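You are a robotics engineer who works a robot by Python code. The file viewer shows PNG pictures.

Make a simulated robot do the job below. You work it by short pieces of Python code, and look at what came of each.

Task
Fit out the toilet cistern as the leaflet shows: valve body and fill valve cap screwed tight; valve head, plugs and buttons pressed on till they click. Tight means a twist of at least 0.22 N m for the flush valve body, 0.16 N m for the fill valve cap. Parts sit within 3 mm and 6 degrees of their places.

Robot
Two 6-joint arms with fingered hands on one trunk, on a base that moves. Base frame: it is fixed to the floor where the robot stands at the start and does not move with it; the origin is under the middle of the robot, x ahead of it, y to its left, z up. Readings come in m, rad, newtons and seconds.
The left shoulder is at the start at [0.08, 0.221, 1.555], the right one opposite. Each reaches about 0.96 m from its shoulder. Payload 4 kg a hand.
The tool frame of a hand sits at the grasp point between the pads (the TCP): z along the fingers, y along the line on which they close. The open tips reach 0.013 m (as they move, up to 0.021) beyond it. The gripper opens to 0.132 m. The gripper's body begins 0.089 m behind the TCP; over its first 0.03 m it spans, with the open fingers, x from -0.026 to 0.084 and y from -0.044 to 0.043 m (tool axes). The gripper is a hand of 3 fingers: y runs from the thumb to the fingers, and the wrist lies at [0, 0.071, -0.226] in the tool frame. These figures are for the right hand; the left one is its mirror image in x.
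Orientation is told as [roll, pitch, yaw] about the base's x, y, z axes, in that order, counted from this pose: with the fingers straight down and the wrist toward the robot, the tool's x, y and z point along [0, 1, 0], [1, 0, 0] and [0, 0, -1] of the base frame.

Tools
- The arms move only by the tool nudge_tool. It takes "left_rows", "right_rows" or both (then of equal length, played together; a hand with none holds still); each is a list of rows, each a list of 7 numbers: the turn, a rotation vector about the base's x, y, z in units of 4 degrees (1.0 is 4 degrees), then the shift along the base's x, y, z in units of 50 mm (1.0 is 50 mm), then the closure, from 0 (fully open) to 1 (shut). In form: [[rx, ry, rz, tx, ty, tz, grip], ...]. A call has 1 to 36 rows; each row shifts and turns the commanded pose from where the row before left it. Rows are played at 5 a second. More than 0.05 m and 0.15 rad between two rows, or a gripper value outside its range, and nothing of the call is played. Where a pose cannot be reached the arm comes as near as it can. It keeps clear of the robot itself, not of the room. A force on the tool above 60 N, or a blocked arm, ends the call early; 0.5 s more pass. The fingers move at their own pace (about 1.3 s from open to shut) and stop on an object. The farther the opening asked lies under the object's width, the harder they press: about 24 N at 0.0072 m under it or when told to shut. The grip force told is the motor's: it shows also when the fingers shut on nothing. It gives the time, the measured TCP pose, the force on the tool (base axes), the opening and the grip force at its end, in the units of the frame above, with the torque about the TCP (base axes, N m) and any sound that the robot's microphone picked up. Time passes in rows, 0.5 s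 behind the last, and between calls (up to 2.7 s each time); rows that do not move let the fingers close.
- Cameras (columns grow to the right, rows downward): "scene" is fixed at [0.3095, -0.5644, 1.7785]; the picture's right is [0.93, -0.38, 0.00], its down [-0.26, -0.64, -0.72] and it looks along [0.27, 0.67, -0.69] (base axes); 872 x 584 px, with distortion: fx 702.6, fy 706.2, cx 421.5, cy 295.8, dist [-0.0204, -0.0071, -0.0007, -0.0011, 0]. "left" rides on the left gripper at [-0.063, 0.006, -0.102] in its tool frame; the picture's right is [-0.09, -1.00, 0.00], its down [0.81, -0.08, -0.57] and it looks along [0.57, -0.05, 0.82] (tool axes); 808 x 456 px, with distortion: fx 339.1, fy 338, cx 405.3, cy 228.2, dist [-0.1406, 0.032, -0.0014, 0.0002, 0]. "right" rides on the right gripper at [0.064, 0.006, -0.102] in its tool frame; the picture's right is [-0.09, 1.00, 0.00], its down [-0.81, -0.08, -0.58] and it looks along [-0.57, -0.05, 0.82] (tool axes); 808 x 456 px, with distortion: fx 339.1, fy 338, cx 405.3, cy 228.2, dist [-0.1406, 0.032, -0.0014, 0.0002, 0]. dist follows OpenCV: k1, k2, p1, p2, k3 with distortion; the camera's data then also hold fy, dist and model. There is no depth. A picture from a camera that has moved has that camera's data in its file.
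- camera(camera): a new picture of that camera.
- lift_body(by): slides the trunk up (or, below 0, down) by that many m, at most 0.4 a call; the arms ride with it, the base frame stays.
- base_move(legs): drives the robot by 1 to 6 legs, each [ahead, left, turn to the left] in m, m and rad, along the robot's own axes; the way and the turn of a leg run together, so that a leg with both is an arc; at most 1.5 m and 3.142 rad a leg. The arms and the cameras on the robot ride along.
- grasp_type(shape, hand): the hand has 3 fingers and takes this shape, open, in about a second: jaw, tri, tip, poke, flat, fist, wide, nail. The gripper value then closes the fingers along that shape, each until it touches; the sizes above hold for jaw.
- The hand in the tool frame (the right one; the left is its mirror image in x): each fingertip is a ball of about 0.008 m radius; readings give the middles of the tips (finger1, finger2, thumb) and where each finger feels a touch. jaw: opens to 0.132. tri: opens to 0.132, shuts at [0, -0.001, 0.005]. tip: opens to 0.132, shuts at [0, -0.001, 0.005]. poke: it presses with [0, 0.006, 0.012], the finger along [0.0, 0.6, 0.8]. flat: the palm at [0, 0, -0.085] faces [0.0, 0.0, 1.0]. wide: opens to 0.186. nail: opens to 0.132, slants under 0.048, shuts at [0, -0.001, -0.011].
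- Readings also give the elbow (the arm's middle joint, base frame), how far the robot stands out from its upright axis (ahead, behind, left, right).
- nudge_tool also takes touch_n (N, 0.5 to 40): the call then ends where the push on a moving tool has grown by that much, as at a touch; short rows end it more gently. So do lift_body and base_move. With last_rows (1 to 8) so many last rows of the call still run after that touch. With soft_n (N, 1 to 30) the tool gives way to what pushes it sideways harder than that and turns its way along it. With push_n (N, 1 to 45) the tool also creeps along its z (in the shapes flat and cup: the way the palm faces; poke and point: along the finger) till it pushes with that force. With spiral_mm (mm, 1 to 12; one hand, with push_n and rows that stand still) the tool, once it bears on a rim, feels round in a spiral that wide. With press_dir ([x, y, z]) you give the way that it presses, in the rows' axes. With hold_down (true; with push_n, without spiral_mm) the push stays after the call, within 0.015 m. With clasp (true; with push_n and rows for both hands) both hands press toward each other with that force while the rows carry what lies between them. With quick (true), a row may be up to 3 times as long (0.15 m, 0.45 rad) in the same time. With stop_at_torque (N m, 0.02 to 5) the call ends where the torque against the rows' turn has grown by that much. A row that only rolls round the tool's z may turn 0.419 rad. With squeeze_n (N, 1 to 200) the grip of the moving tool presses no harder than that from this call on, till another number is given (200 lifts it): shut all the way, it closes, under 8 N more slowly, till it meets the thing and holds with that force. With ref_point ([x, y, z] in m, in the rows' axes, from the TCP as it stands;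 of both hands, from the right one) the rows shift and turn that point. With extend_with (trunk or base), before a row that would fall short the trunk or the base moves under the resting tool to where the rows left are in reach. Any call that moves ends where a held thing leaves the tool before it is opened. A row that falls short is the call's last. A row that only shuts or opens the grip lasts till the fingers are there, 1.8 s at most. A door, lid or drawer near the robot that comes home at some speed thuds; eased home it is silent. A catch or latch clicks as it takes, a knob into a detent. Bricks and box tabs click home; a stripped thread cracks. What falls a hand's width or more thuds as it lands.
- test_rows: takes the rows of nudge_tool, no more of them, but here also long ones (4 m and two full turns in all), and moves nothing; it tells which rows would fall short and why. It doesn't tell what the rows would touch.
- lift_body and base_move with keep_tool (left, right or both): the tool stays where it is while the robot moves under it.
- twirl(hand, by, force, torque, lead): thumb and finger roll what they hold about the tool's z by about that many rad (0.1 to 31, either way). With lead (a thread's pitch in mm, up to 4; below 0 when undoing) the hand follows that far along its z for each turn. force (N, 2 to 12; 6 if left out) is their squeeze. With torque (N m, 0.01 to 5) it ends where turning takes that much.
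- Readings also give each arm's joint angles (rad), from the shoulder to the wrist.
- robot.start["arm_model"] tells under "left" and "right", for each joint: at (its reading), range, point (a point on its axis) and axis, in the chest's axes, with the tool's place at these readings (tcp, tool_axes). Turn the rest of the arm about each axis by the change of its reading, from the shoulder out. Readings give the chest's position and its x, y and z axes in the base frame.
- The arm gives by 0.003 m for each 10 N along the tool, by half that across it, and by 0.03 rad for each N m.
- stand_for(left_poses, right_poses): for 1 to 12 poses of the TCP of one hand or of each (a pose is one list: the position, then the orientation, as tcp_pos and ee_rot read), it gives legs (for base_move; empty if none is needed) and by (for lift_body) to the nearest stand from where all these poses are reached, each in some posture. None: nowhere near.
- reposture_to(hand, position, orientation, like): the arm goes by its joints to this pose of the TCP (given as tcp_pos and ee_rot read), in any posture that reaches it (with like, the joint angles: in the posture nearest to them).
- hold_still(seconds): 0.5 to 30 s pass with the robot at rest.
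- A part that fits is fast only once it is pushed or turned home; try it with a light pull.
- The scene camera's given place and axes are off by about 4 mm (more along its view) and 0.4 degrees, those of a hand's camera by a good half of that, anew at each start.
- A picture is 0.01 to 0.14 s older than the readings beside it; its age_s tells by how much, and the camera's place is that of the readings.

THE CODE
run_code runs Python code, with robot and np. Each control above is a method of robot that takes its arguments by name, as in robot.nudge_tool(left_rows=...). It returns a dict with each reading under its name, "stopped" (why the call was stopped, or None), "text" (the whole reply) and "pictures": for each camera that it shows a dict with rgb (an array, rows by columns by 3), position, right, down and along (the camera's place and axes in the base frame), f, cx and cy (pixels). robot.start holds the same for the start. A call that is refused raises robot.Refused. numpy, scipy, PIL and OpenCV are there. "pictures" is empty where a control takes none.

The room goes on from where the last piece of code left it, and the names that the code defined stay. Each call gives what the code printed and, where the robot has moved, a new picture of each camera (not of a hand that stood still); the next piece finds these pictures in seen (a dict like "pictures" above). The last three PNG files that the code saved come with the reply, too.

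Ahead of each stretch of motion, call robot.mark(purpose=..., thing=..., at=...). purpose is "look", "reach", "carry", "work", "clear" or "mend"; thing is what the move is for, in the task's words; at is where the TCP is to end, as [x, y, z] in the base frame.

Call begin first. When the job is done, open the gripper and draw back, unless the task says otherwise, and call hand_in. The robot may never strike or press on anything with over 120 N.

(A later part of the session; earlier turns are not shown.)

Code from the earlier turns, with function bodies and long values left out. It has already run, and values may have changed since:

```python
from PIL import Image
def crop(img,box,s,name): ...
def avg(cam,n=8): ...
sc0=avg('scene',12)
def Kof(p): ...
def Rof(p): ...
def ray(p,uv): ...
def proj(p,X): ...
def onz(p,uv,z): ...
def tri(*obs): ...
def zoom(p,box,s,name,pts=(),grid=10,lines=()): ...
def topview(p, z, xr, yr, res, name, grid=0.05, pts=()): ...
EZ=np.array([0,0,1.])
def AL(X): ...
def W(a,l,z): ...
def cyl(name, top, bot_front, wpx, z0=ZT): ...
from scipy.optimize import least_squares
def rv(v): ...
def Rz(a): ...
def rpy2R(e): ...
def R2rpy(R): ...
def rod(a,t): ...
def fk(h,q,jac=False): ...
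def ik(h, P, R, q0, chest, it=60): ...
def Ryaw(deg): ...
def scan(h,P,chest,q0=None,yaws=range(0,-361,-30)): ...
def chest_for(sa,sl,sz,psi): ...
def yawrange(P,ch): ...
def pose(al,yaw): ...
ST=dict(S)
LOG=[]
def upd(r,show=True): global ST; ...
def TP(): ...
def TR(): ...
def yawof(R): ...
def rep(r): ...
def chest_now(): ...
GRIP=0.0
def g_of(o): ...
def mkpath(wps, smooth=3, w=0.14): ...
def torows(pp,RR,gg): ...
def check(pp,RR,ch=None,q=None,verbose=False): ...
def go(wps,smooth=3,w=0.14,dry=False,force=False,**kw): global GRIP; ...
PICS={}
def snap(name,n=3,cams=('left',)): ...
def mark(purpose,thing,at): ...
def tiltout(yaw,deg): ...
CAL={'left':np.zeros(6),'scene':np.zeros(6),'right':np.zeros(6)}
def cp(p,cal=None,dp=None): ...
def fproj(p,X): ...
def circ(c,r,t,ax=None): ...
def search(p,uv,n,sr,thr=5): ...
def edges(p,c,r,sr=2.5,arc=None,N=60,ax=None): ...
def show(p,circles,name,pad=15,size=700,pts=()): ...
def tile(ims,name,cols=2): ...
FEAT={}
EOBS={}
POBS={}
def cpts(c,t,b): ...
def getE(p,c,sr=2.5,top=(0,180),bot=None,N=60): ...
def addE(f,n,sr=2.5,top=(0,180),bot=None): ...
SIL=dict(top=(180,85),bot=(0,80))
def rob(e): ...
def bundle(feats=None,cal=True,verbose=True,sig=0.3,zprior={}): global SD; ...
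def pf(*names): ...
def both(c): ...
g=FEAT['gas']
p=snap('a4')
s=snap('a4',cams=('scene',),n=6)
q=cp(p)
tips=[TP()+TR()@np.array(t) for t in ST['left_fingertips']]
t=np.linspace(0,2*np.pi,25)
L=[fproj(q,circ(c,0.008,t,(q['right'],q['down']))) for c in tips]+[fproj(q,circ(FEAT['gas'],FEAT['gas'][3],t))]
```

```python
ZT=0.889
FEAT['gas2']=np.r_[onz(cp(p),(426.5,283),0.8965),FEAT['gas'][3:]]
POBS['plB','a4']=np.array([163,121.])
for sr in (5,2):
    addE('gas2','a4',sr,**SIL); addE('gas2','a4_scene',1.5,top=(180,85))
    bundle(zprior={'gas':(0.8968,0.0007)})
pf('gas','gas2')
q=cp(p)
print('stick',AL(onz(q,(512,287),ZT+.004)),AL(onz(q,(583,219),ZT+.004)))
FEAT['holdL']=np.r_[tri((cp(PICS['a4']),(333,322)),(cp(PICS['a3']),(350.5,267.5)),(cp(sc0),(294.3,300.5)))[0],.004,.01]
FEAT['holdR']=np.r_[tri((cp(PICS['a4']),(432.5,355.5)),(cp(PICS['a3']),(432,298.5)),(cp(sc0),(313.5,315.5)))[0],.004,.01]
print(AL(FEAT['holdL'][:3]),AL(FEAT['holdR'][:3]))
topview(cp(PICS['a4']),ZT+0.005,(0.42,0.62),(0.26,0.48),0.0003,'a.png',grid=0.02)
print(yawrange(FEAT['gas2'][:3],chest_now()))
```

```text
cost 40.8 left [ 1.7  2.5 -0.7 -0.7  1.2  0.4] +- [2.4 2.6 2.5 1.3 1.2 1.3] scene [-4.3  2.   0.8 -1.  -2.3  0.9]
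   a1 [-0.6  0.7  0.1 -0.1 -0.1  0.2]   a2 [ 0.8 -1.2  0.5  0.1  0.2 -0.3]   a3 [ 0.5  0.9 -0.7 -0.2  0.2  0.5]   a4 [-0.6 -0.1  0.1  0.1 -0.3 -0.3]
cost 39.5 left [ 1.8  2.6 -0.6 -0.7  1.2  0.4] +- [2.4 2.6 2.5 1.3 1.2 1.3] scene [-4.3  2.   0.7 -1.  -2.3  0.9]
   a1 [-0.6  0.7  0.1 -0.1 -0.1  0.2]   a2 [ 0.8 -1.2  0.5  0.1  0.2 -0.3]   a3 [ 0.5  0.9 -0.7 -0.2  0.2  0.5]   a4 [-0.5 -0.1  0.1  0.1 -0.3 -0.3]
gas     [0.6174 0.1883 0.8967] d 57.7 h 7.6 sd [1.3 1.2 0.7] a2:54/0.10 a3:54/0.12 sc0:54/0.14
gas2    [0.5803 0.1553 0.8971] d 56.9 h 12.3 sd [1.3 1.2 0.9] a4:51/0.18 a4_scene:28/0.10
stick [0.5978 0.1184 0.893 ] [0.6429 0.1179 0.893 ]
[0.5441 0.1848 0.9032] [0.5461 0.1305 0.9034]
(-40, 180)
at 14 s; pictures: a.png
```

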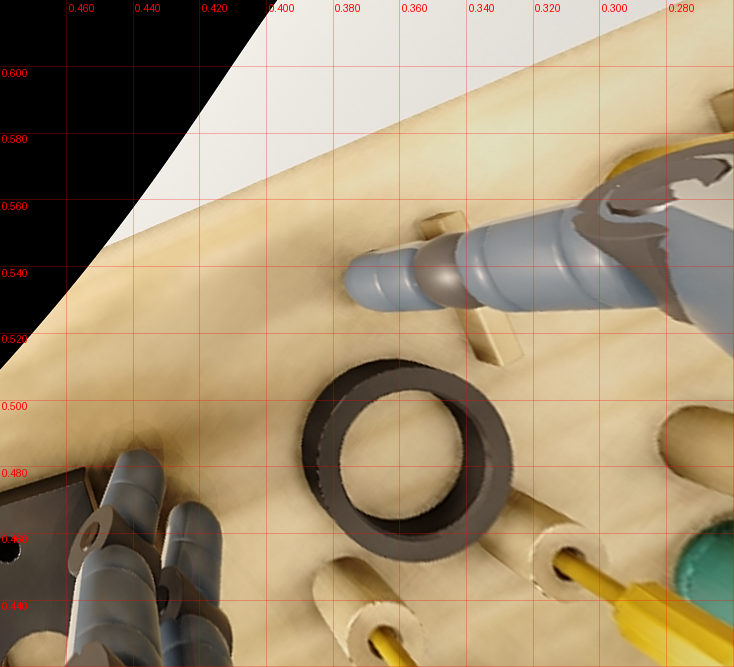

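```python
def locate(c,views,free=(0,1),srs=(6,3,1.5),quiet=False):
    # views: (picture, dict(top=,bot=)); fits the free params of c=[x,y,z,r,h]
    c=np.array(c,float); free=list(free)
    for sr in srs:
        E=[(cp(p),getE(p,c,min(sr,2.0) if p['cam']=='scene' else sr,**k)) for p,k in views]
        def res(v):
            d=c.copy(); d[free]=v
            return np.concatenate([((fproj(q,cpts(d,e[0],e[3]))-e[1])*e[2]).sum(1) for q,e in E])
        s=least_squares(res,c[free],loss='cauchy',f_scale=0.5,x_scale=1e-3); c[free]=s.x
    if not quiet: print('loc',AL(c[:3]),'d %.1f h %.1f'%(c[3]*2e3,c[4]*1e3),'n',len(s.fun),'med %.2f'%np.median(np.abs(s.fun)))
    return c
for k in [k for k in EOBS if k[0]=='gas2']: del EOBS[k]
c=FEAT.pop('gas2'); c[2:]=FEAT['gas'][2:]
c=locate(c,[(p,dict(top=(180,85),bot=(0,60)))]); im1=show(p,both(c),None)
mark('mend','ring seal (gasket), which slid away',[c[0],c[1],0.9035])
P=TP()
go([(P+[0,0,.018],None,None,.012),([c[0],c[1],0.921],86,g_of(0.070),0.02),([c[0],c[1],0.916],None,None,.006),([c[0],c[1],0.9032],None,None,.006)],smooth=2)
p=snap('a5'); c2=locate(c,[(p,dict(top=(180,85),bot=(0,60)))]); print(TR().T@(c2[:3]-TP()))
tile([im1,show(p,both(c2),None)],'a.png')
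```

```text
loc [0.5804 0.1555 0.8967] d 57.7 h 7.6 n 48 med 0.21
rows 10 bad [] qmin [ 1.22 -0.05  0.    1.54  0.62 -1.89  1.15] qmax [ 1.27 -0.01  0.    1.63  0.69 -1.58  1.53] elbow zmin 1.179
t 16.3 stop None | AL [0.5812 0.1554 0.9033] rp -0.1 0.2 yaw 86.4 F [0.2, -0.2, 0.6] M [0.04, 0.0, 0.0] open 0.0709 gf 0.2 q [ 1.23 -0.05  0.    1.58  0.63 -1.86  1.15] chz 1.5554
   > left_touch: [-, [0.0132, 0.0448, 0.0145], -]
   > left joints allow a turn about the tool's z of: [0.175, -1.745]
loc [0.5813 0.1559 0.8967] d 57.7 h 7.6 n 48 med 0.28
[-0.      0.0006  0.0066]
at 16 s; pictures: scene, left, a.png
```

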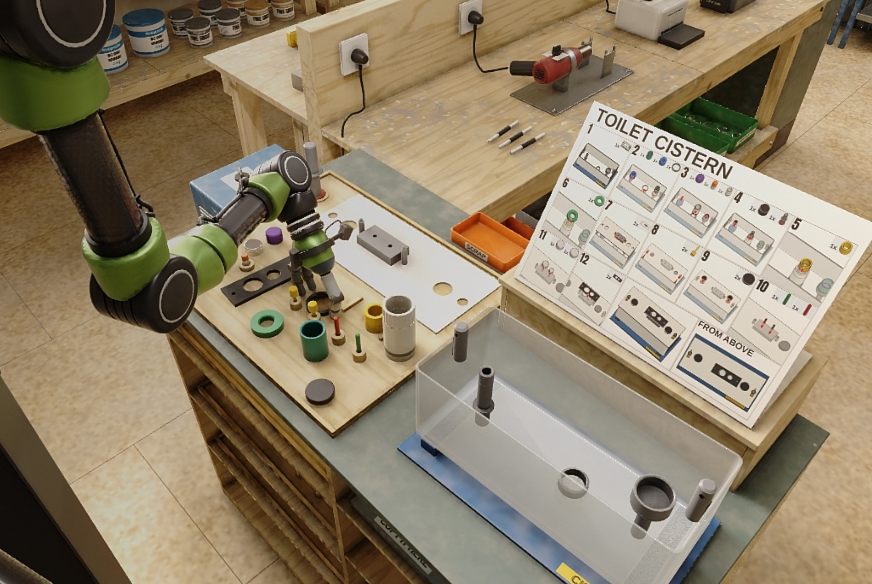

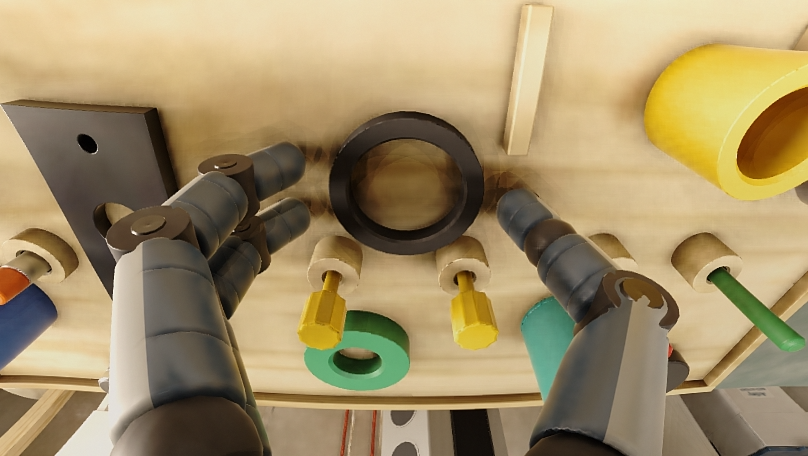

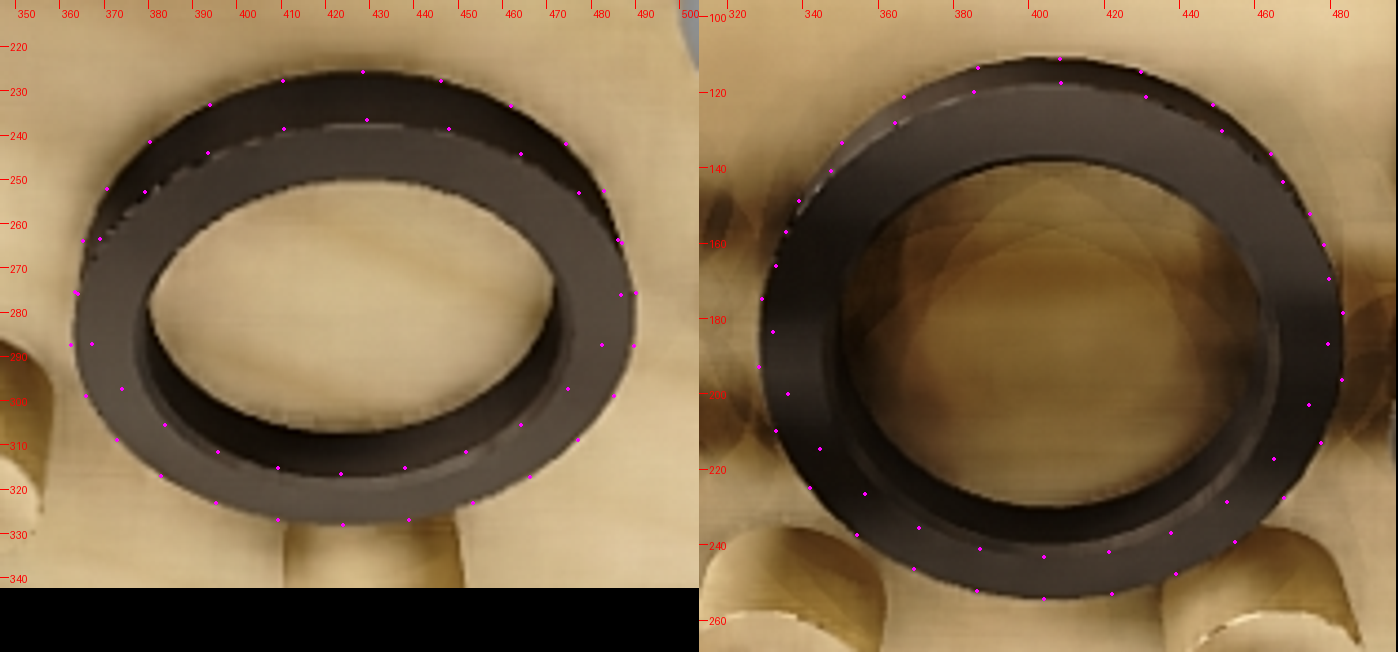

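```python
def grip(o,n=1,**kw):
    global GRIP
    GRIP=g_of(o); return upd(robot.nudge_tool(left_rows=[[0,0,0,0,0,0,GRIP]]*n,**kw))
grip(0.045,squeeze_n=10); print(ST['left_fingertips'])
q=cp(PICS['a2_scene'])
for z in (1.02,1.04,1.05,1.06,1.07,1.08):
    X=[AL(onz(q,uv,z)) for uv in [(414,366),(491,304),(744,459),(460.7,326),(707,485.5),(486,370.5),(654.5,492)]]
    print(z,np.array(X)[:,:2].round(3).tolist(),'rimL %.3f posts %.3f'%(np.linalg.norm(X[1]-X[2]),np.linalg.norm(X[3]-X[4])))
for z in (0.89,0.9,0.91,0.92):
    X=[AL(onz(q,uv,z)) for uv in [(481.5,420.5),(573.5,486),(641,529)]]; print(z,np.array(X)[:,:2].round(3).tolist(),np.linalg.norm(X[0]-X[2]))
print(np.linalg.norm(FEAT['s1'][:2]-FEAT['s2'][:2]),np.linalg.norm(FEAT['b1'][:2]-FEAT['b2'][:2]))
zoom(PICS['a2_scene'],(540,440,760,584),6,'a.png')
```

```text
t 17.3 stop None | AL [0.5813 0.1554 0.9034] rp -0.2 0.2 yaw 86.4 F [0.3, -0.8, 0.6] M [0.0, -0.02, 0.0] open 0.051 gf 10.2 q [ 1.23 -0.05  0.    1.59  0.63 -1.86  1.15] chz 1.5554
   > left_mean force: [0.32, 0.02, 0.43]
   > left_touch: [[-0.0079, 0.0291, 0.0062], [0.0077, 0.0279, 0.0065], [0.0003, -0.0274, 0.0052]]
   > left joints allow a turn about the tool's z of: [0.175, -1.745]
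[[-0.0116, 0.0338, 0.0052], [0.0117, 0.0332, 0.0054], [0.0006, -0.0336, 0.004]]
1.02 [[0.526, -0.151], [0.699, -0.141], [0.724, -0.554], [0.631, -0.142], [0.655, -0.541], [0.594, -0.227], [0.601, -0.501]] rimL 0.414 posts 0.400
1.04 [[0.514, -0.164], [0.683, -0.154], [0.707, -0.556], [0.616, -0.155], [0.64, -0.544], [0.581, -0.238], [0.587, -0.505]] rimL 0.403 posts 0.390
1.05 [[0.509, -0.17], [0.675, -0.161], [0.698, -0.557], [0.609, -0.161], [0.633, -0.545], [0.574, -0.244], [0.58, -0.506]] rimL 0.397 posts 0.384
1.06 [[0.503, -0.177], [0.667, -0.167], [0.69, -0.558], [0.602, -0.168], [0.625, -0.546], [0.567, -0.249], [0.573, -0.508]] rimL 0.392 posts 0.379
1.07 [[0.497, -0.183], [0.658, -0.174], [0.681, -0.56], [0.595, -0.174], [0.618, -0.547], [0.56, -0.254], [0.567, -0.51]] rimL 0.386 posts 0.374
1.08 [[0.491, -0.189], [0.65, -0.18], [0.673, -0.561], [0.588, -0.181], [0.61, -0.549], [0.554, -0.26], [0.56, -0.512]] rimL 0.381 posts 0.368
0.89 [[0.602, -0.221], [0.614, -0.392], [0.627, -0.497]] 0.27675673491492525
0.9 [[0.597, -0.226], [0.608, -0.394], [0.621, -0.499]] 0.27364547204399453
0.91 [[0.591, -0.231], [0.602, -0.397], [0.615, -0.5]] 0.27053420917306403
0.92 [[0.585, -0.235], [0.596, -0.4], [0.609, -0.502]] 0.26742294630213354
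0.3672230910911215 0.26936992076184657
at 17 s; pictures: scene, left, a.png
```

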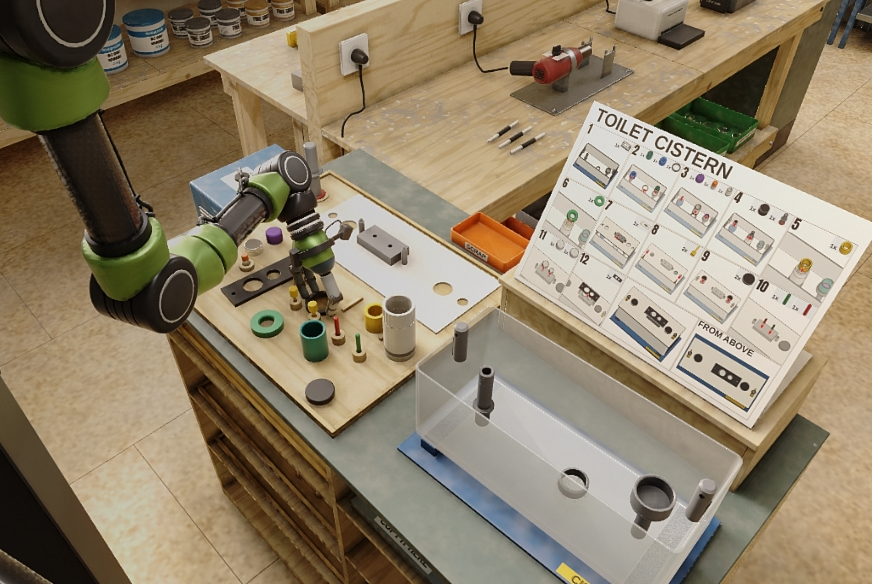

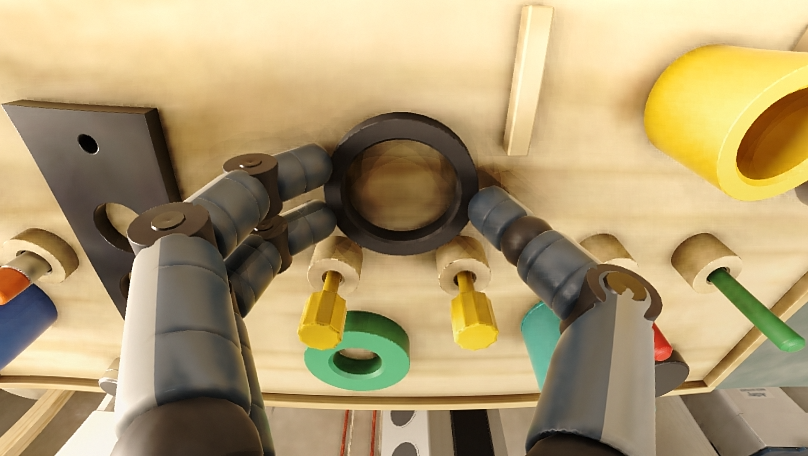

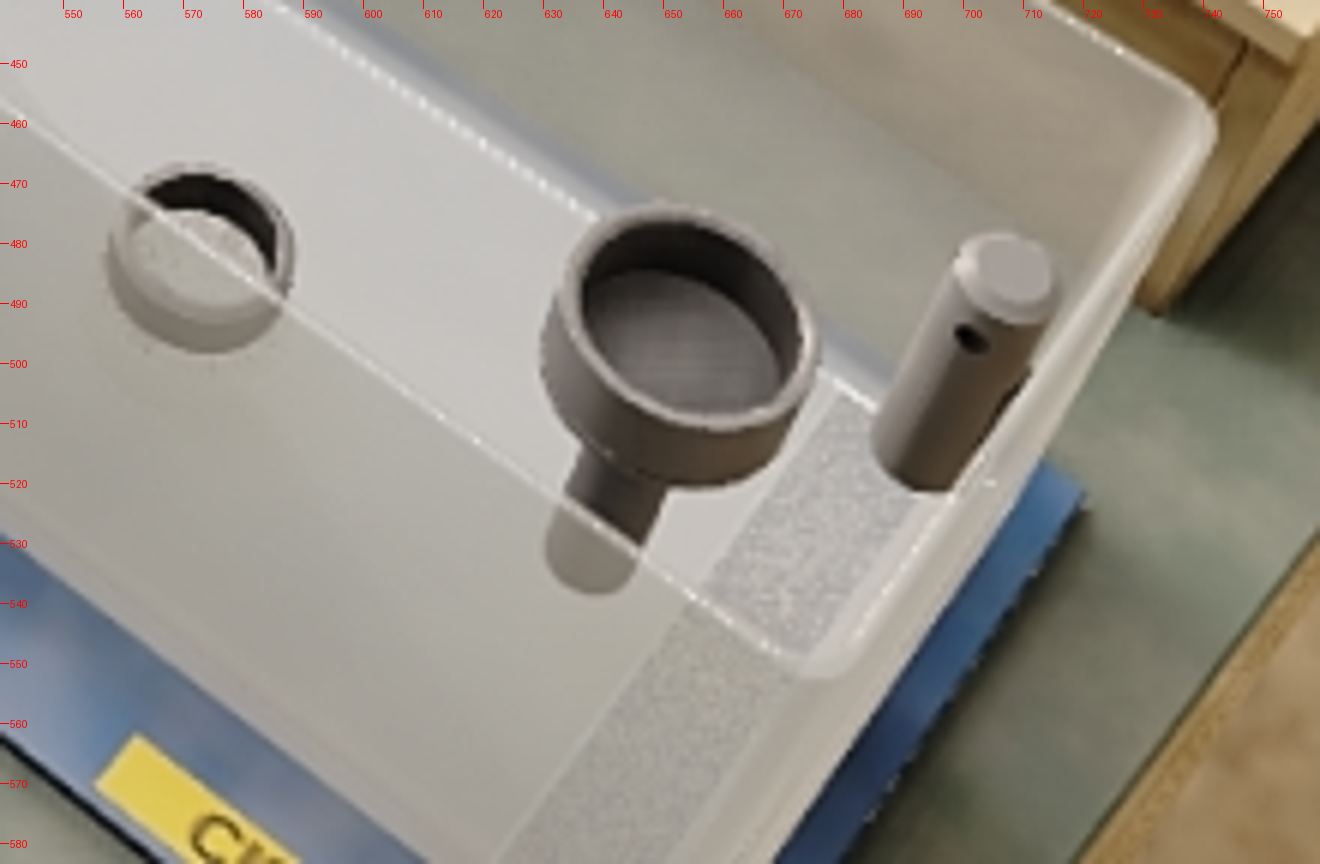

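```python
def inhand(c): return TR().T@(np.array(c[:3])-TP())
p=snap('g0'); c=locate(c2,[(p,dict(top=(180,50),bot=(0,60)))]); OFF=inhand(c); print('in hand',OFF)
def leanpath(pp,RR,lim=1.95,free=None):
    ch=chest_now(); sh=ch[0]+Rz(ch[1])@np.array([0.0764,0.2202,0]); q=np.array(ST['left_joint angles']); need=np.zeros(len(pp)); axs=[]
    for i in range(len(pp)):
        o=pp[i]-sh; o[2]=0; o/=np.linalg.norm(o); axs.append(np.cross(o,EZ))
        for a in range(0,50,2):
            q2,ok=ik('left',pp[i],rv(axs[i]*np.radians(a))@RR[i],q,ch,20)
            if ok and abs(q2[5])<=lim: q=q2; need[i]=a; break
            if not ok and abs(q2[5])<1.99: break
    need[0]=need[-1]=0
    e=np.array([max(need[j]-3.5*abs(i-j) for j in range(len(pp))) for i in range(len(pp))]).clip(0)
    e=np.maximum(e,np.convolve(np.r_[0,e,0],[.25,.5,.25],'valid')); e[0]=e[-1]=0
    if e.max()>0: print('lean',e.round(0).astype(int).tolist())
    return np.array([rv(a*np.radians(x))@R for a,x,R in zip(axs,e,RR)])
def go(wps,smooth=3,w=0.12,dry=False,force=False,lean=False,**kw):
    global GRIP
    pp,RR,gg=mkpath(wps,smooth,w)
    if lean: RR=leanpath(pp,RR)
    rows=torows(pp,RR,gg); bad=check(pp,RR); mx=max(np.linalg.norm(r[:3]) for r in rows)*np.radians(4)
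    if dry: print('max turn %.3f'%mx); return pp,RR,gg
    if bad and not force: raise Exception('path not feasible')
    for k in range(0,len(rows),36):
        r=robot.nudge_tool(left_rows=rows[k:k+36],**kw); GRIP=rows[k:k+36][-1][6]; upd(r)
        if r['stopped']: break
    return r
for z in (0.928,1.0,1.1): print(yawrange(W(.6,-.398,z),chest_now()))
P=TP()
wp=[(P+[0,0,.03],None,None,.012),(W(.61,.13,1.03),100,None,.04),(W(.64,-.05,1.135),95,None,.045),(W(.61,-.27,1.135),68,None,.045),(W(.6,-.36,1.10),55,None,.04)]
_=go(wp,dry=True,lean=True)
```

```text
loc [0.5811 0.1581 0.8967] d 57.7 h 7.6 n 36 med 0.30
in hand [0.0004 0.0027 0.0067]
(30, 120)
(-10, 120)
(20, 110)
rows 20 bad [] qmin [ 0.01 -0.05  0.    1.47  0.63 -1.94  1.15] qmax [ 1.22  0.47  0.    2.09  0.75 -1.75  2.16] elbow zmin 1.179
max turn 0.091
at 17 s; pictures: none, as the robot has not moved
```

```python
mark('carry','ring seal (gasket) onto the outlet',W(.6,-.398,.928))
go([(P+[0,0,.03],None,None,.012),(W(.61,.13,1.03),100,None,.04),(W(.64,-.05,1.135),95,None,.045),(W(.61,-.25,1.135),68,None,.045)],lean=True)
snap('g1')
go([(W(.6,-.385,1.085),42,None,.04)])
snap('g2'); Image.fromarray(PICS['g1']['rgb']).save('a.png')
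```

```text
rows 17 bad [] qmin [ 0.19 -0.05  0.    1.58  0.63 -1.94  1.15] qmax [ 1.22  0.3   0.    2.09  0.75 -1.85  2.15] elbow zmin 1.179
t 21.7 stop None | AL [ 0.6095 -0.2505  1.1369] rp 0.3 0.1 yaw 67.9 F [0.1, 0.7, 0.3] M [0.0, 0.0, 0.0] open 0.0501 gf 9.8 q [ 0.19  0.3   0.    1.84  0.72 -1.88  2.1 ] chz 1.5559
   > left_touch: [[-0.0093, 0.0291, 0.0062], [0.0078, 0.0281, 0.0056], [-0.0007, -0.0272, 0.0072]]
   > left joints allow a turn about the tool's z of: [0.175, -1.047]
rows 6 bad [] qmin [-0.02  0.31  0.    1.29  0.72 -1.88  1.72] qmax [ 0.19  0.55  0.    1.83  0.73 -1.8   2.1 ] elbow zmin 1.211
t 23.5 stop None | AL [ 0.5993 -0.3842  1.0834] rp -0.1 0.0 yaw 41.9 F [-0.3, -0.5, -1.0] M [-0.02, -0.01, -0.01] open 0.05 gf 9.9 q [-0.02  0.54  0.    1.31  0.72 -1.8   1.72] chz 1.5559
   > left_touch: [[-0.0088, 0.029, 0.0062], [0.0073, 0.0284, 0.0063], [-0.0005, -0.0267, 0.0072]]
   > left joints allow a turn about the tool's z of: [0.349, -1.222]
at 24 s; pictures: scene, left, a.png
```

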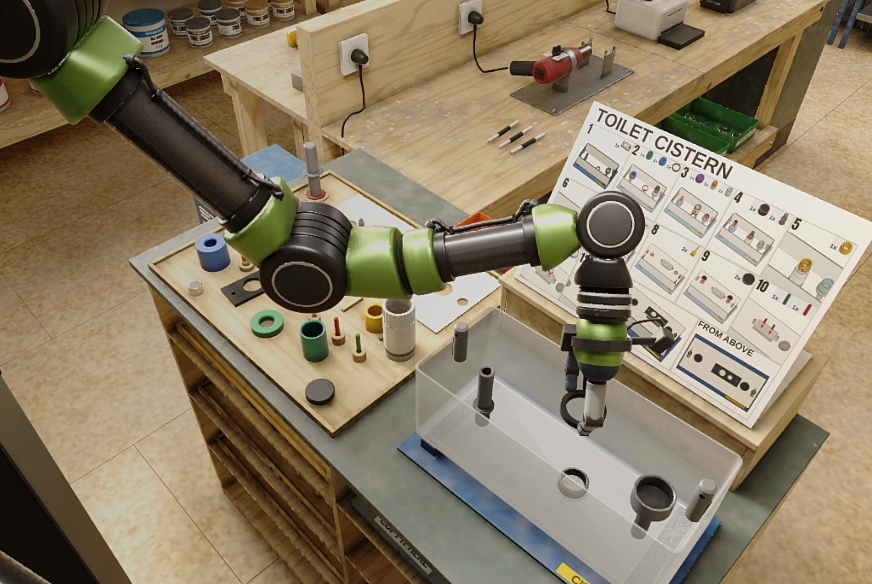

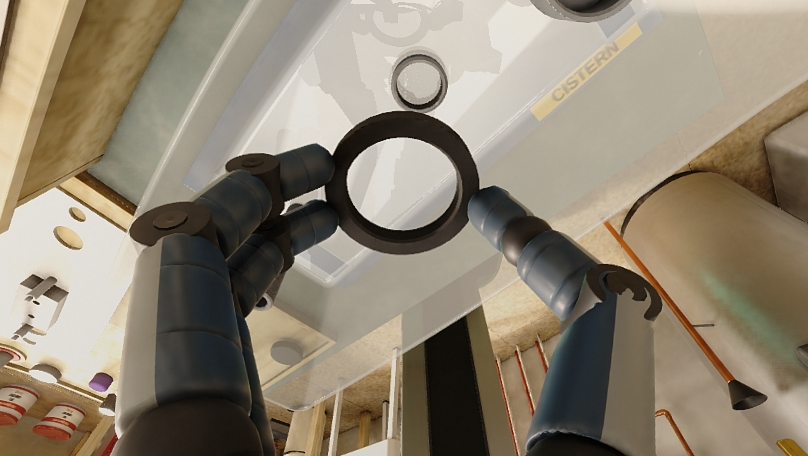

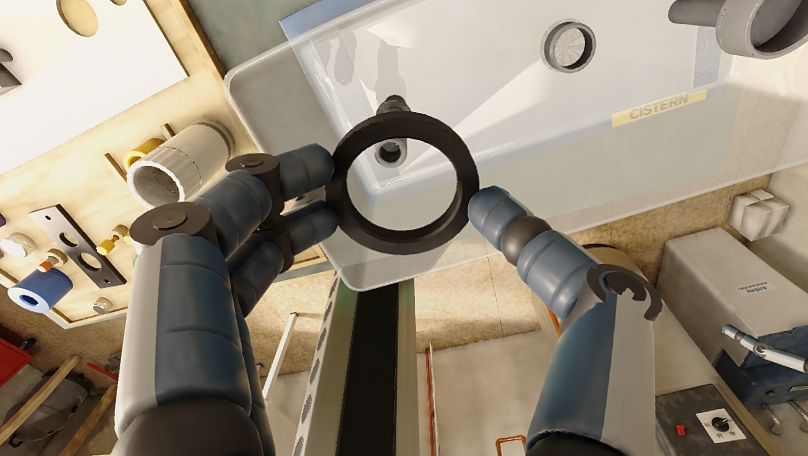

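```python
g1,g2=PICS['g1'],PICS['g2']; SC='a2_scene'
tile([zoom(PICS['g0'],(315,100,495,265),3.8,None,grid=20),zoom(g2,(315,100,495,265),3.8,None,grid=20),zoom(g2,(380,40,460,120),8,None),zoom(g1,(530,8,610,88),8,None)],'a.png')
X,e=tri((cp(g2),(419,82)),(cp(g1),(571,45)),(cp(PICS[SC]),(573.5,480.3))); print(AL(X),e)
X2,e=tri((cp(g1),(390,153)),(cp(PICS[SC]),(486,370.5))); print(AL(X2),e)
```

```text
[ 0.6005 -0.3967  0.9241] [array([-1.1,  1.9]), array([ 0.3, -0.5]), array([0.7, 0.6])]
[ 0.5881 -0.2323  1.0291] [array([ 0., -0.]), array([-0., -0.])]
at 24 s; pictures: a.png
```

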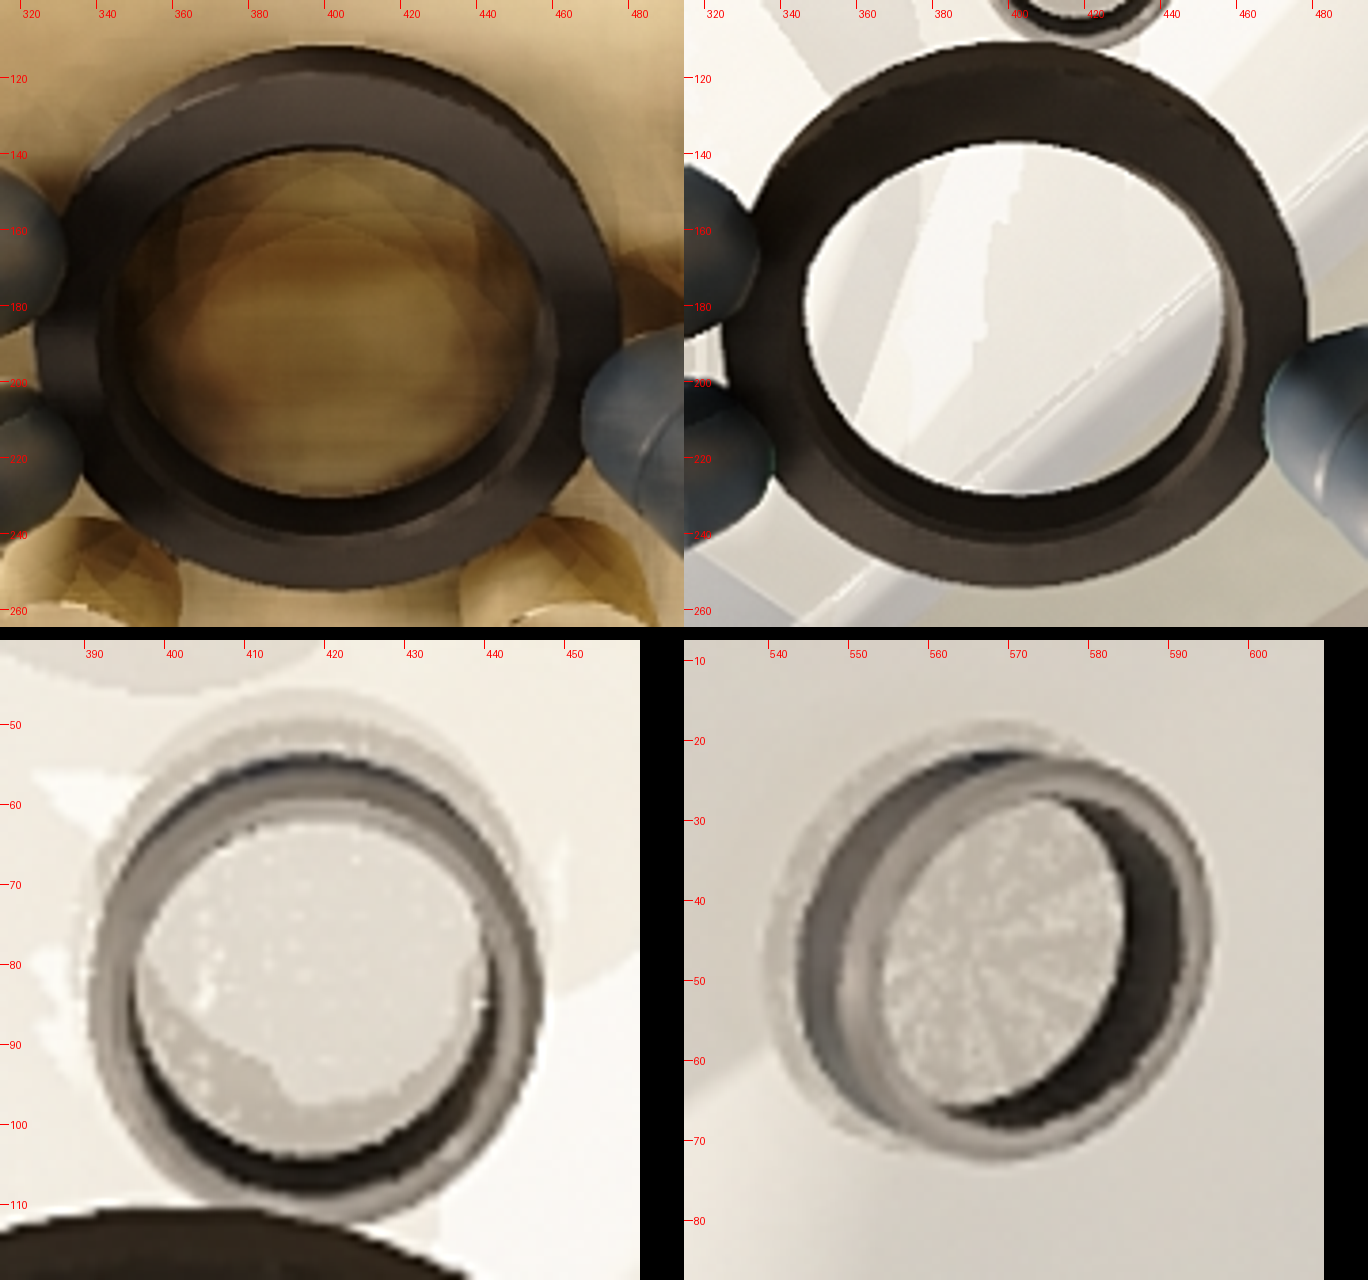

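```python
X,e=tri((cp(g2),(418.8,85.6)),(cp(g1),(572.7,47.7)),(cp(PICS[SC]),(573.3,480.5))); print(AL(X),e)
FEAT['boss']=np.r_[X,0.017,0.012]; FEAT['pipe']=np.r_[X2,0.006,0.01]
for sr in (2,1.3):
    addE('boss','g1',sr); addE('boss','g2',sr); addE('boss',SC,1.3,top=(180,70)); addE('pipe','g1',sr); addE('pipe',SC,1.3)
    ZP={'gas':(0.8966,0.0005)}; bundle(zprior=ZP)
pf('boss','pipe')
def held(c,off):  # cylinder params of a held part from its offset in the tool frame
    c=np.array(c,float); c[:3]=TP()+TR()@off; return c
GAS=FEAT['gas'].copy()
c=locate(held(GAS,OFF),[(g2,dict(top=(180,50),bot=(0,60)))]); OFF=inhand(c); print(OFF)
def tcp_for(X,off,yaw): R=Ryaw(yaw) if np.isscalar(yaw) else yaw; return np.array(X[:3])-R@off
b=FEAT['boss']
go([(tcp_for([b[0],b[1],0.99],OFF,40),40,None,.03),(tcp_for([b[0],b[1],0.952],OFF,40),40,None,.02)])
p=snap('g3'); show(p,[FEAT['boss']],'a.png',pad=60)
```

```text
[ 0.5988 -0.3964  0.9266] [array([0.5, 1. ]), array([-0.3, -0.7]), array([0.3, 0.1])]
cost 48.4 left [ 1.4  1.4 -1.3 -0.4  1.1  0.4] +- [2.  2.4 2.4 1.2 0.9 1.2] scene [-4.2  0.8  1.2 -1.4 -2.2 -0.7]
   a3 [ 0.2  0.7 -0.6 -0.   0.1  0.4]   a4 [-0.4  0.4 -0.2 -0.2 -0.4 -0.3]   g1 [-1.1 -0.7  0.2  0.1 -0.3 -0.2]   g2 [ 0.8 -0.  -0.   0.   0.3  0.2]
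cost 45.5 left [ 1.1  1.4 -1.2 -0.5  1.2  0.4] +- [2.  2.4 2.4 1.2 0.9 1.2] scene [-4.5  1.   1.  -1.3 -2.  -0.5]
   a3 [ 0.2  0.8 -0.6 -0.   0.1  0.4]   a4 [-0.4  0.4 -0.2 -0.2 -0.4 -0.3]   g1 [-1.2 -0.6  0.2  0.1 -0.3 -0.2]   g2 [ 0.8 -0.1 -0.1  0.   0.3  0.2]
boss    [ 0.599  -0.3971  0.9301] d 33.6 h 12.0 sd [1.2 1.2 1.4] g1:60/0.13 g2:60/0.12 a2_scene:23/0.12
pipe    [ 0.5888 -0.2333  1.0286] d 13.7 h 10.0 sd [1.  1.2 1.2] g1:39/0.14 a2_scene:60/0.22
loc [ 0.6009 -0.3838  1.0767] d 57.7 h 7.6 n 34 med 0.47
[-0.0008  0.0015  0.0067]
rows 7 bad [] qmin [-0.04  0.54  0.    0.83  0.7  -1.8   1.44] qmax [-0.02  0.6   0.    1.29  0.72 -1.5   1.72] elbow zmin 1.255
t 25.4 stop None | AL [ 0.5989 -0.3983  0.96  ] rp -0.3 -0.1 yaw 40.3 F [0.3, -0.6, 0.4] M [0.01, 0.01, -0.03] open 0.0499 gf 10.4 q [-0.04  0.59  0.    0.86  0.7  -1.5   1.45] chz 1.5549
   > left_touch: [[-0.0083, 0.0286, 0.0059], [0.0082, 0.0278, 0.0062], [0.0006, -0.0274, 0.0067]]
   > left joints allow a turn about the tool's z of: [0.524, -1.396]
at 25 s; pictures: scene, left, a.png
```

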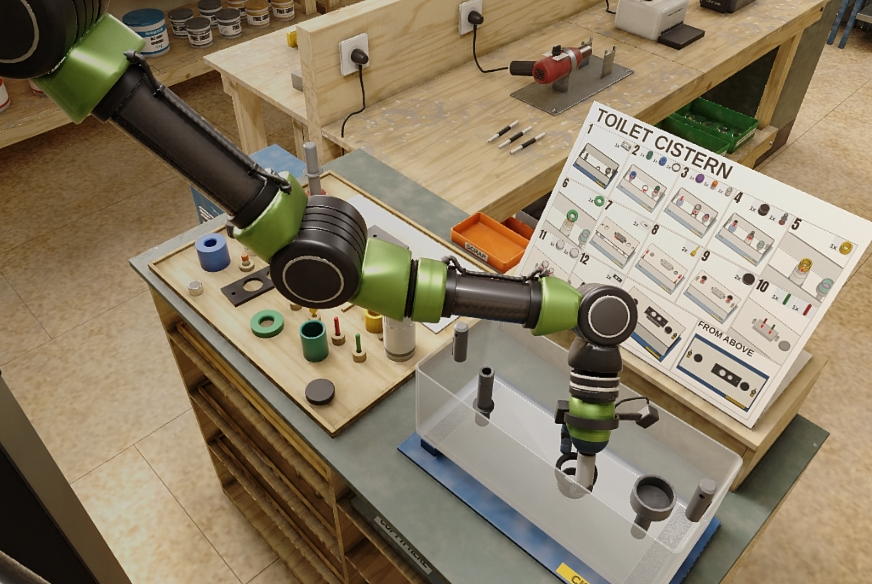

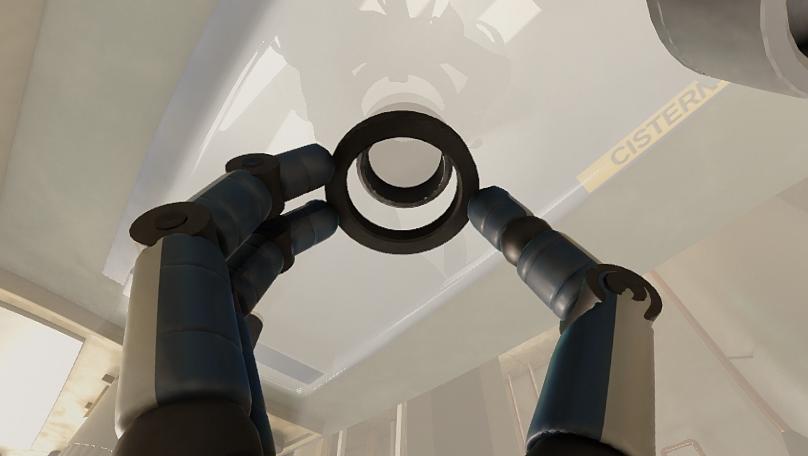

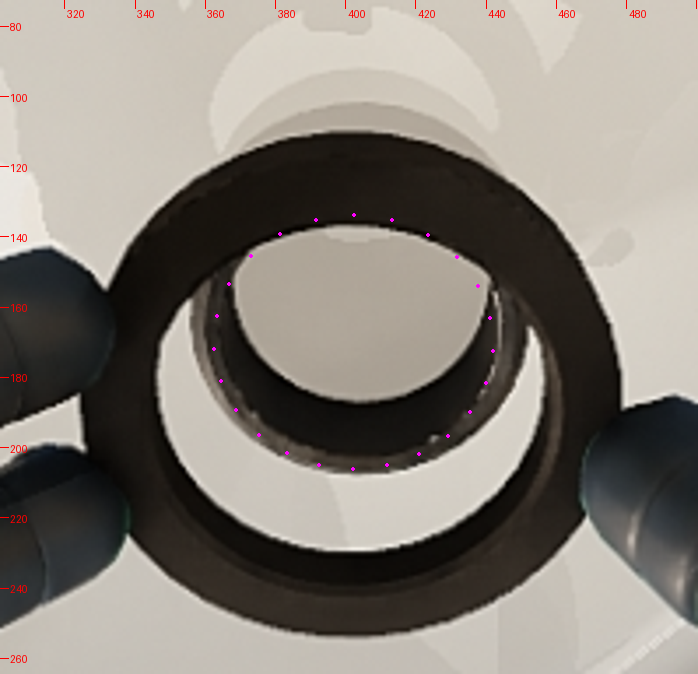

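```python
im=zoom(p,(330,120,480,230),8,'a.png')
POBS['boss','g3']=np.array([403.7,169.5])
bundle(zprior=ZP,verbose=False); pf('boss')
FEAT['bossB']=FEAT['boss'].copy(); FEAT['bossB'][2]-=0.014
for sr in (4,1.5):
    for n in ('g1','g2','g3'): addE('bossB',n,sr,top=(180,70))
    bundle(zprior=ZP,verbose=False)
pf('boss','bossB')
show(p,[FEAT['boss'],FEAT['bossB']],'b.png',pad=30)
```

```text
boss    [ 0.5992 -0.3975  0.9294] d 33.8 h 12.0 sd [1.1 1.2 1.3] g1:60/0.13 g2:60/0.13 a2_scene:23/0.13
boss    [ 0.5993 -0.3976  0.9289] d 33.8 h 12.0 sd [1.1 1.2 1.3] g1:60/0.13 g2:60/0.14 a2_scene:23/0.12
bossB   [ 0.5992 -0.3977  0.9131] d 34.0 h 12.0 sd [1.1 1.2 1.5] g1:23/0.09 g2:23/0.10 g3:23/0.08
at 25 s; pictures: a.png, b.png
```

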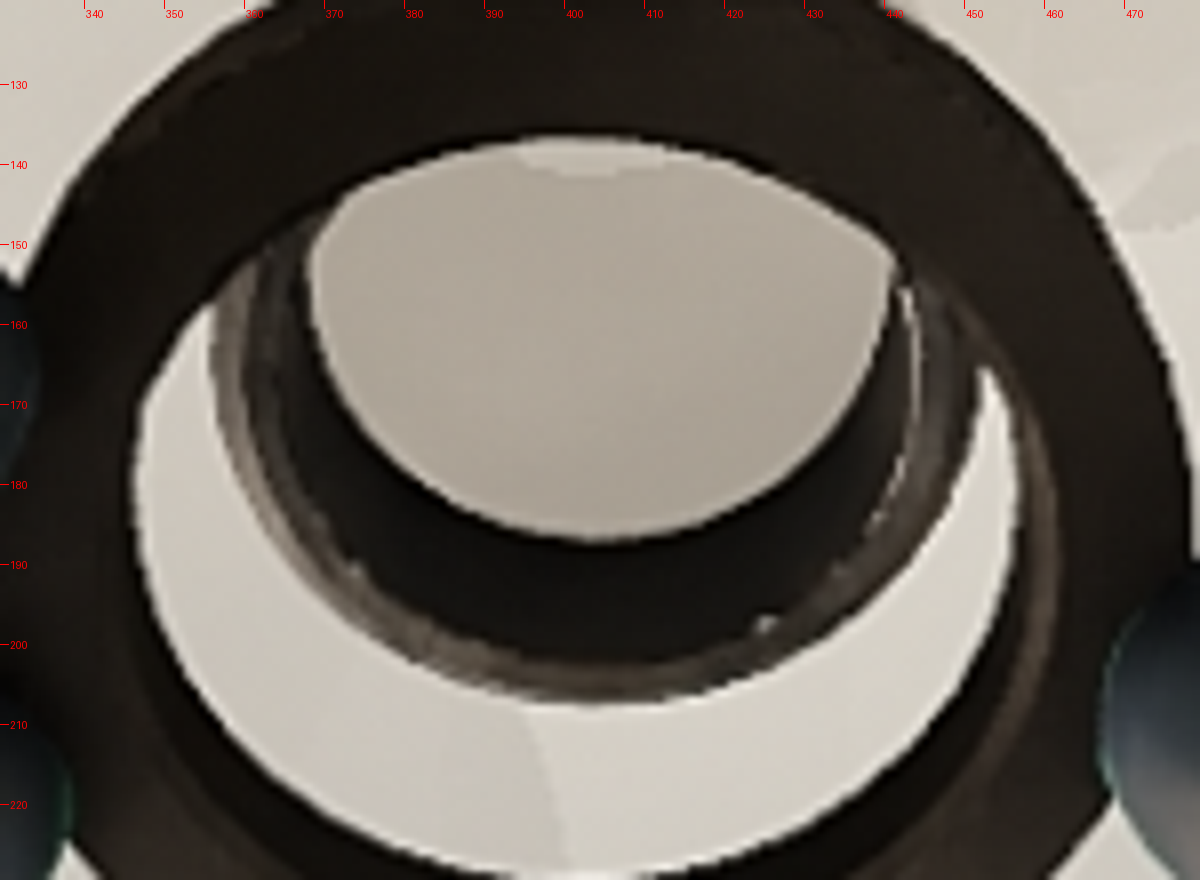

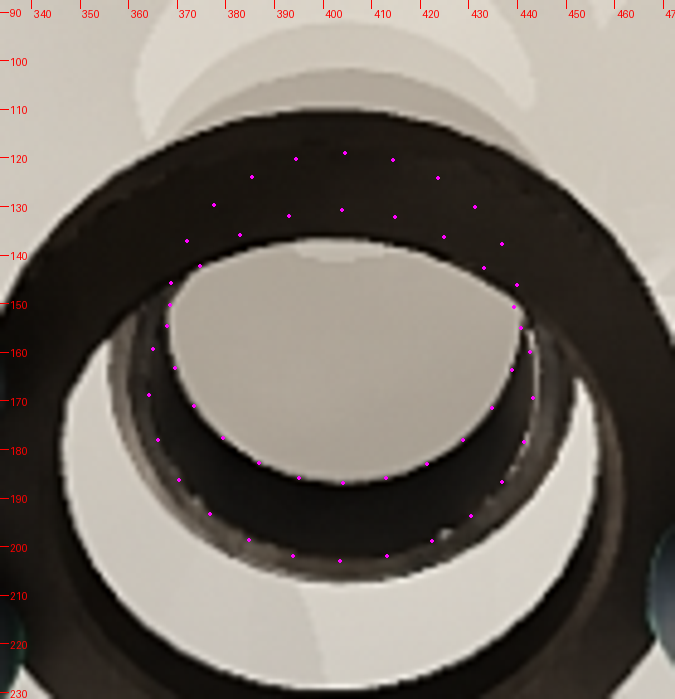

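```python
c=locate(held(GAS,OFF),[(p,dict(top=(180,55),bot=(0,65)))])
ci=c.copy(); ci[3]=0.0215
ci=locate(ci,[(p,dict(top=(0,70),bot=(180,70)))],free=(0,1,3))
d=FEAT['bossB'][:3]-(c[:3]+ci[:3])/2; d[2]=0; print('delta',d*1e3)
P=TP()+d
go([([P[0],P[1],0.946],40,None,.01),([P[0],P[1],0.921],40,None,.003)],smooth=1,touch_n=3)
p=snap('g4')
```

```text
loc [ 0.6001 -0.3984  0.9533] d 57.7 h 7.6 n 26 med 0.36
loc [ 0.601  -0.3981  0.9533] d 42.7 h 7.6 n 43 med 0.21
delta [-1.4541  0.0743  0.    ]
rows 10 bad [] qmin [-0.04  0.61  0.    0.57  0.7  -1.49  1.33] qmax [-0.04  0.68  0.    0.83  0.72 -1.36  1.45] elbow zmin 1.270
t 28.0 stop stopped in row 9 (left hand): the force on the tool changed by as much as was asked; the commanded pose now lies on the row's line, as far along as the tool got | AL [ 0.5969 -0.3979  0.9296] rp 0.5 0.0 yaw 39.8 F [0.9, -0.4, 2.7] M [-0.07, 0.03, -0.01] open 0.0492 gf 9.3 q [-0.04  0.65  0.    0.67  0.71 -1.42  1.37] chz 1.5549
   > left_touch: [[-0.0096, 0.029, 0.0062], [0.0081, 0.0272, 0.0074], [0.0005, -0.0279, 0.0067]]
   > left joints allow a turn about the tool's z of: [0.175, -1.396]
   > stopped in row 9 (left hand): the force on the tool changed by as much as was asked; the commanded pose now lies on the row's line, as far along as the tool got
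at 28 s; pictures: scene, left
```

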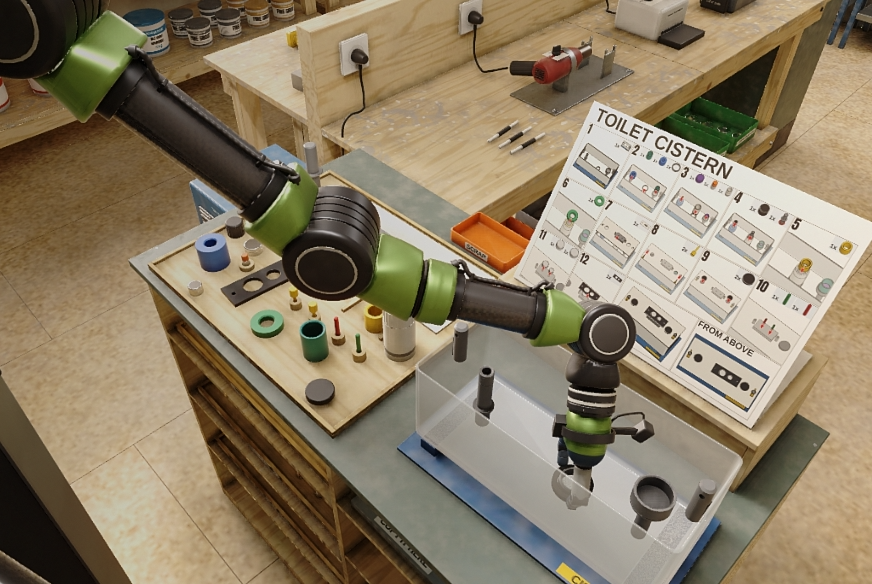

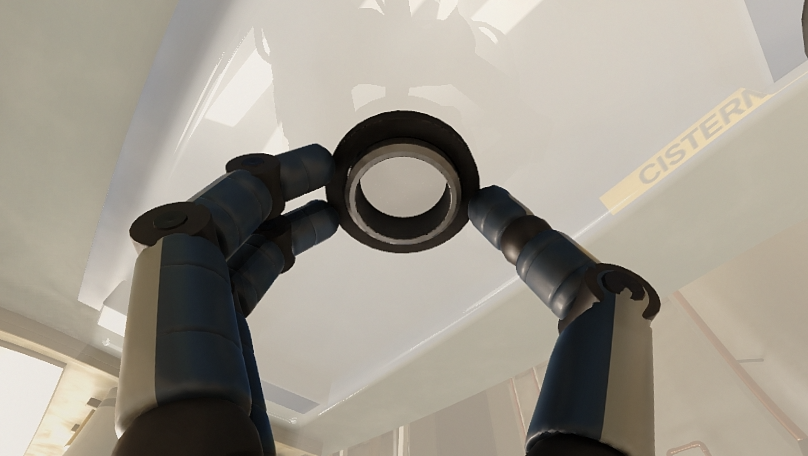

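```python
P=TP(); f=FEAT['flo']
mark('clear','ring seal (gasket)',P+[0,0,.08])
grip(0.072)
go([(P+[0,0,.08],None,None,.03)],smooth=2)
p=snap('g5'); c=GAS.copy(); c[:3]=FEAT['bossB'][:3]+[0,0,.008]
c=locate(c,[(p,dict(top=(180,85),bot=(0,80)))],free=(0,1,2)); im=show(p,both(c),'a.png',size=500)
mark('reach','blue float',[f[0],f[1],0.93])
go([(W(.6,-.38,1.12),50,None,.045),(W(.62,-.1,1.13),90,None,.048),(W(.58,.2,1.07),125,None,.048),([f[0],f[1],1.0],150,g_of(0.078),.04)],lean=True)
p=snap('f1')
```

```text
t 29.8 stop None | AL [ 0.5964 -0.3979  0.9298] rp 0.3 -0.2 yaw 39.8 F [0.4, 0.4, 0.4] M [-0.02, 0.0, 0.0] open 0.072 gf 0.1 q [-0.04  0.65  0.    0.68  0.7  -1.42  1.37] chz 1.5549
   > left_mean force: [0.19, -0.4, 0.66]
   > left joints allow a turn about the tool's z of: [0.175, -1.396]
rows 4 bad [] qmin [-0.04  0.58  0.    0.64  0.69 -1.63  1.36] qmax [-0.04  0.66  0.    1.02  0.71 -1.4   1.55] elbow zmin 1.263
t 31.2 stop None | AL [ 0.5972 -0.3969  1.01  ] rp 0.3 0.0 yaw 39.7 F [-0.1, 0.2, -0.5] M [0.02, 0.02, -0.01] open 0.072 gf 0.0 q [-0.04  0.57  0.    1.05  0.7  -1.64  1.56] chz 1.5549
   > left joints allow a turn about the tool's z of: [1.222, -1.396]
loc [ 0.5989 -0.3962  0.921 ] d 57.7 h 7.6 n 54 med 0.10
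rows 23 bad [23] qmin [-0.04 -0.08  0.    1.02  0.7  -1.9   1.55] qmax [ 1.87  0.58  0.    2.19  0.74 -1.64  2.17] elbow zmin 1.178
Traceback (most recent call last):
  File "code31", line 9, in <module>
    go([(W(.6,-.38,1.12),50,None,.045),(W(.62,-.1,1.13),90,None,.048),(W(.58,.2,1.07),125,None,.048),([f[0],f[1],1.0],150,g_of(0.078),.04)],lean=True)
    ~~^^^^^^^^^^^^^^^^^^^^^^^^^^^^^^^^^^^^^^^^^^^^^^^^^^^^^^^^^^^^^^^^^^^^^^^^^^^^^^^^^^^^^^^^^^^^^^^^^^^^^^^^^^^^^^^^^^^^^^^^^^^^^^^^^^^^^^^^^^^^^^^^
  File "code25", line 23, in go
    if bad and not force: raise Exception('path not feasible')
                          ^^^^^^^^^^^^^^^^^^^^^^^^^^^^^^^^^^^^
Exception: path not feasible
at 31 s; pictures: scene, left, a.png
```

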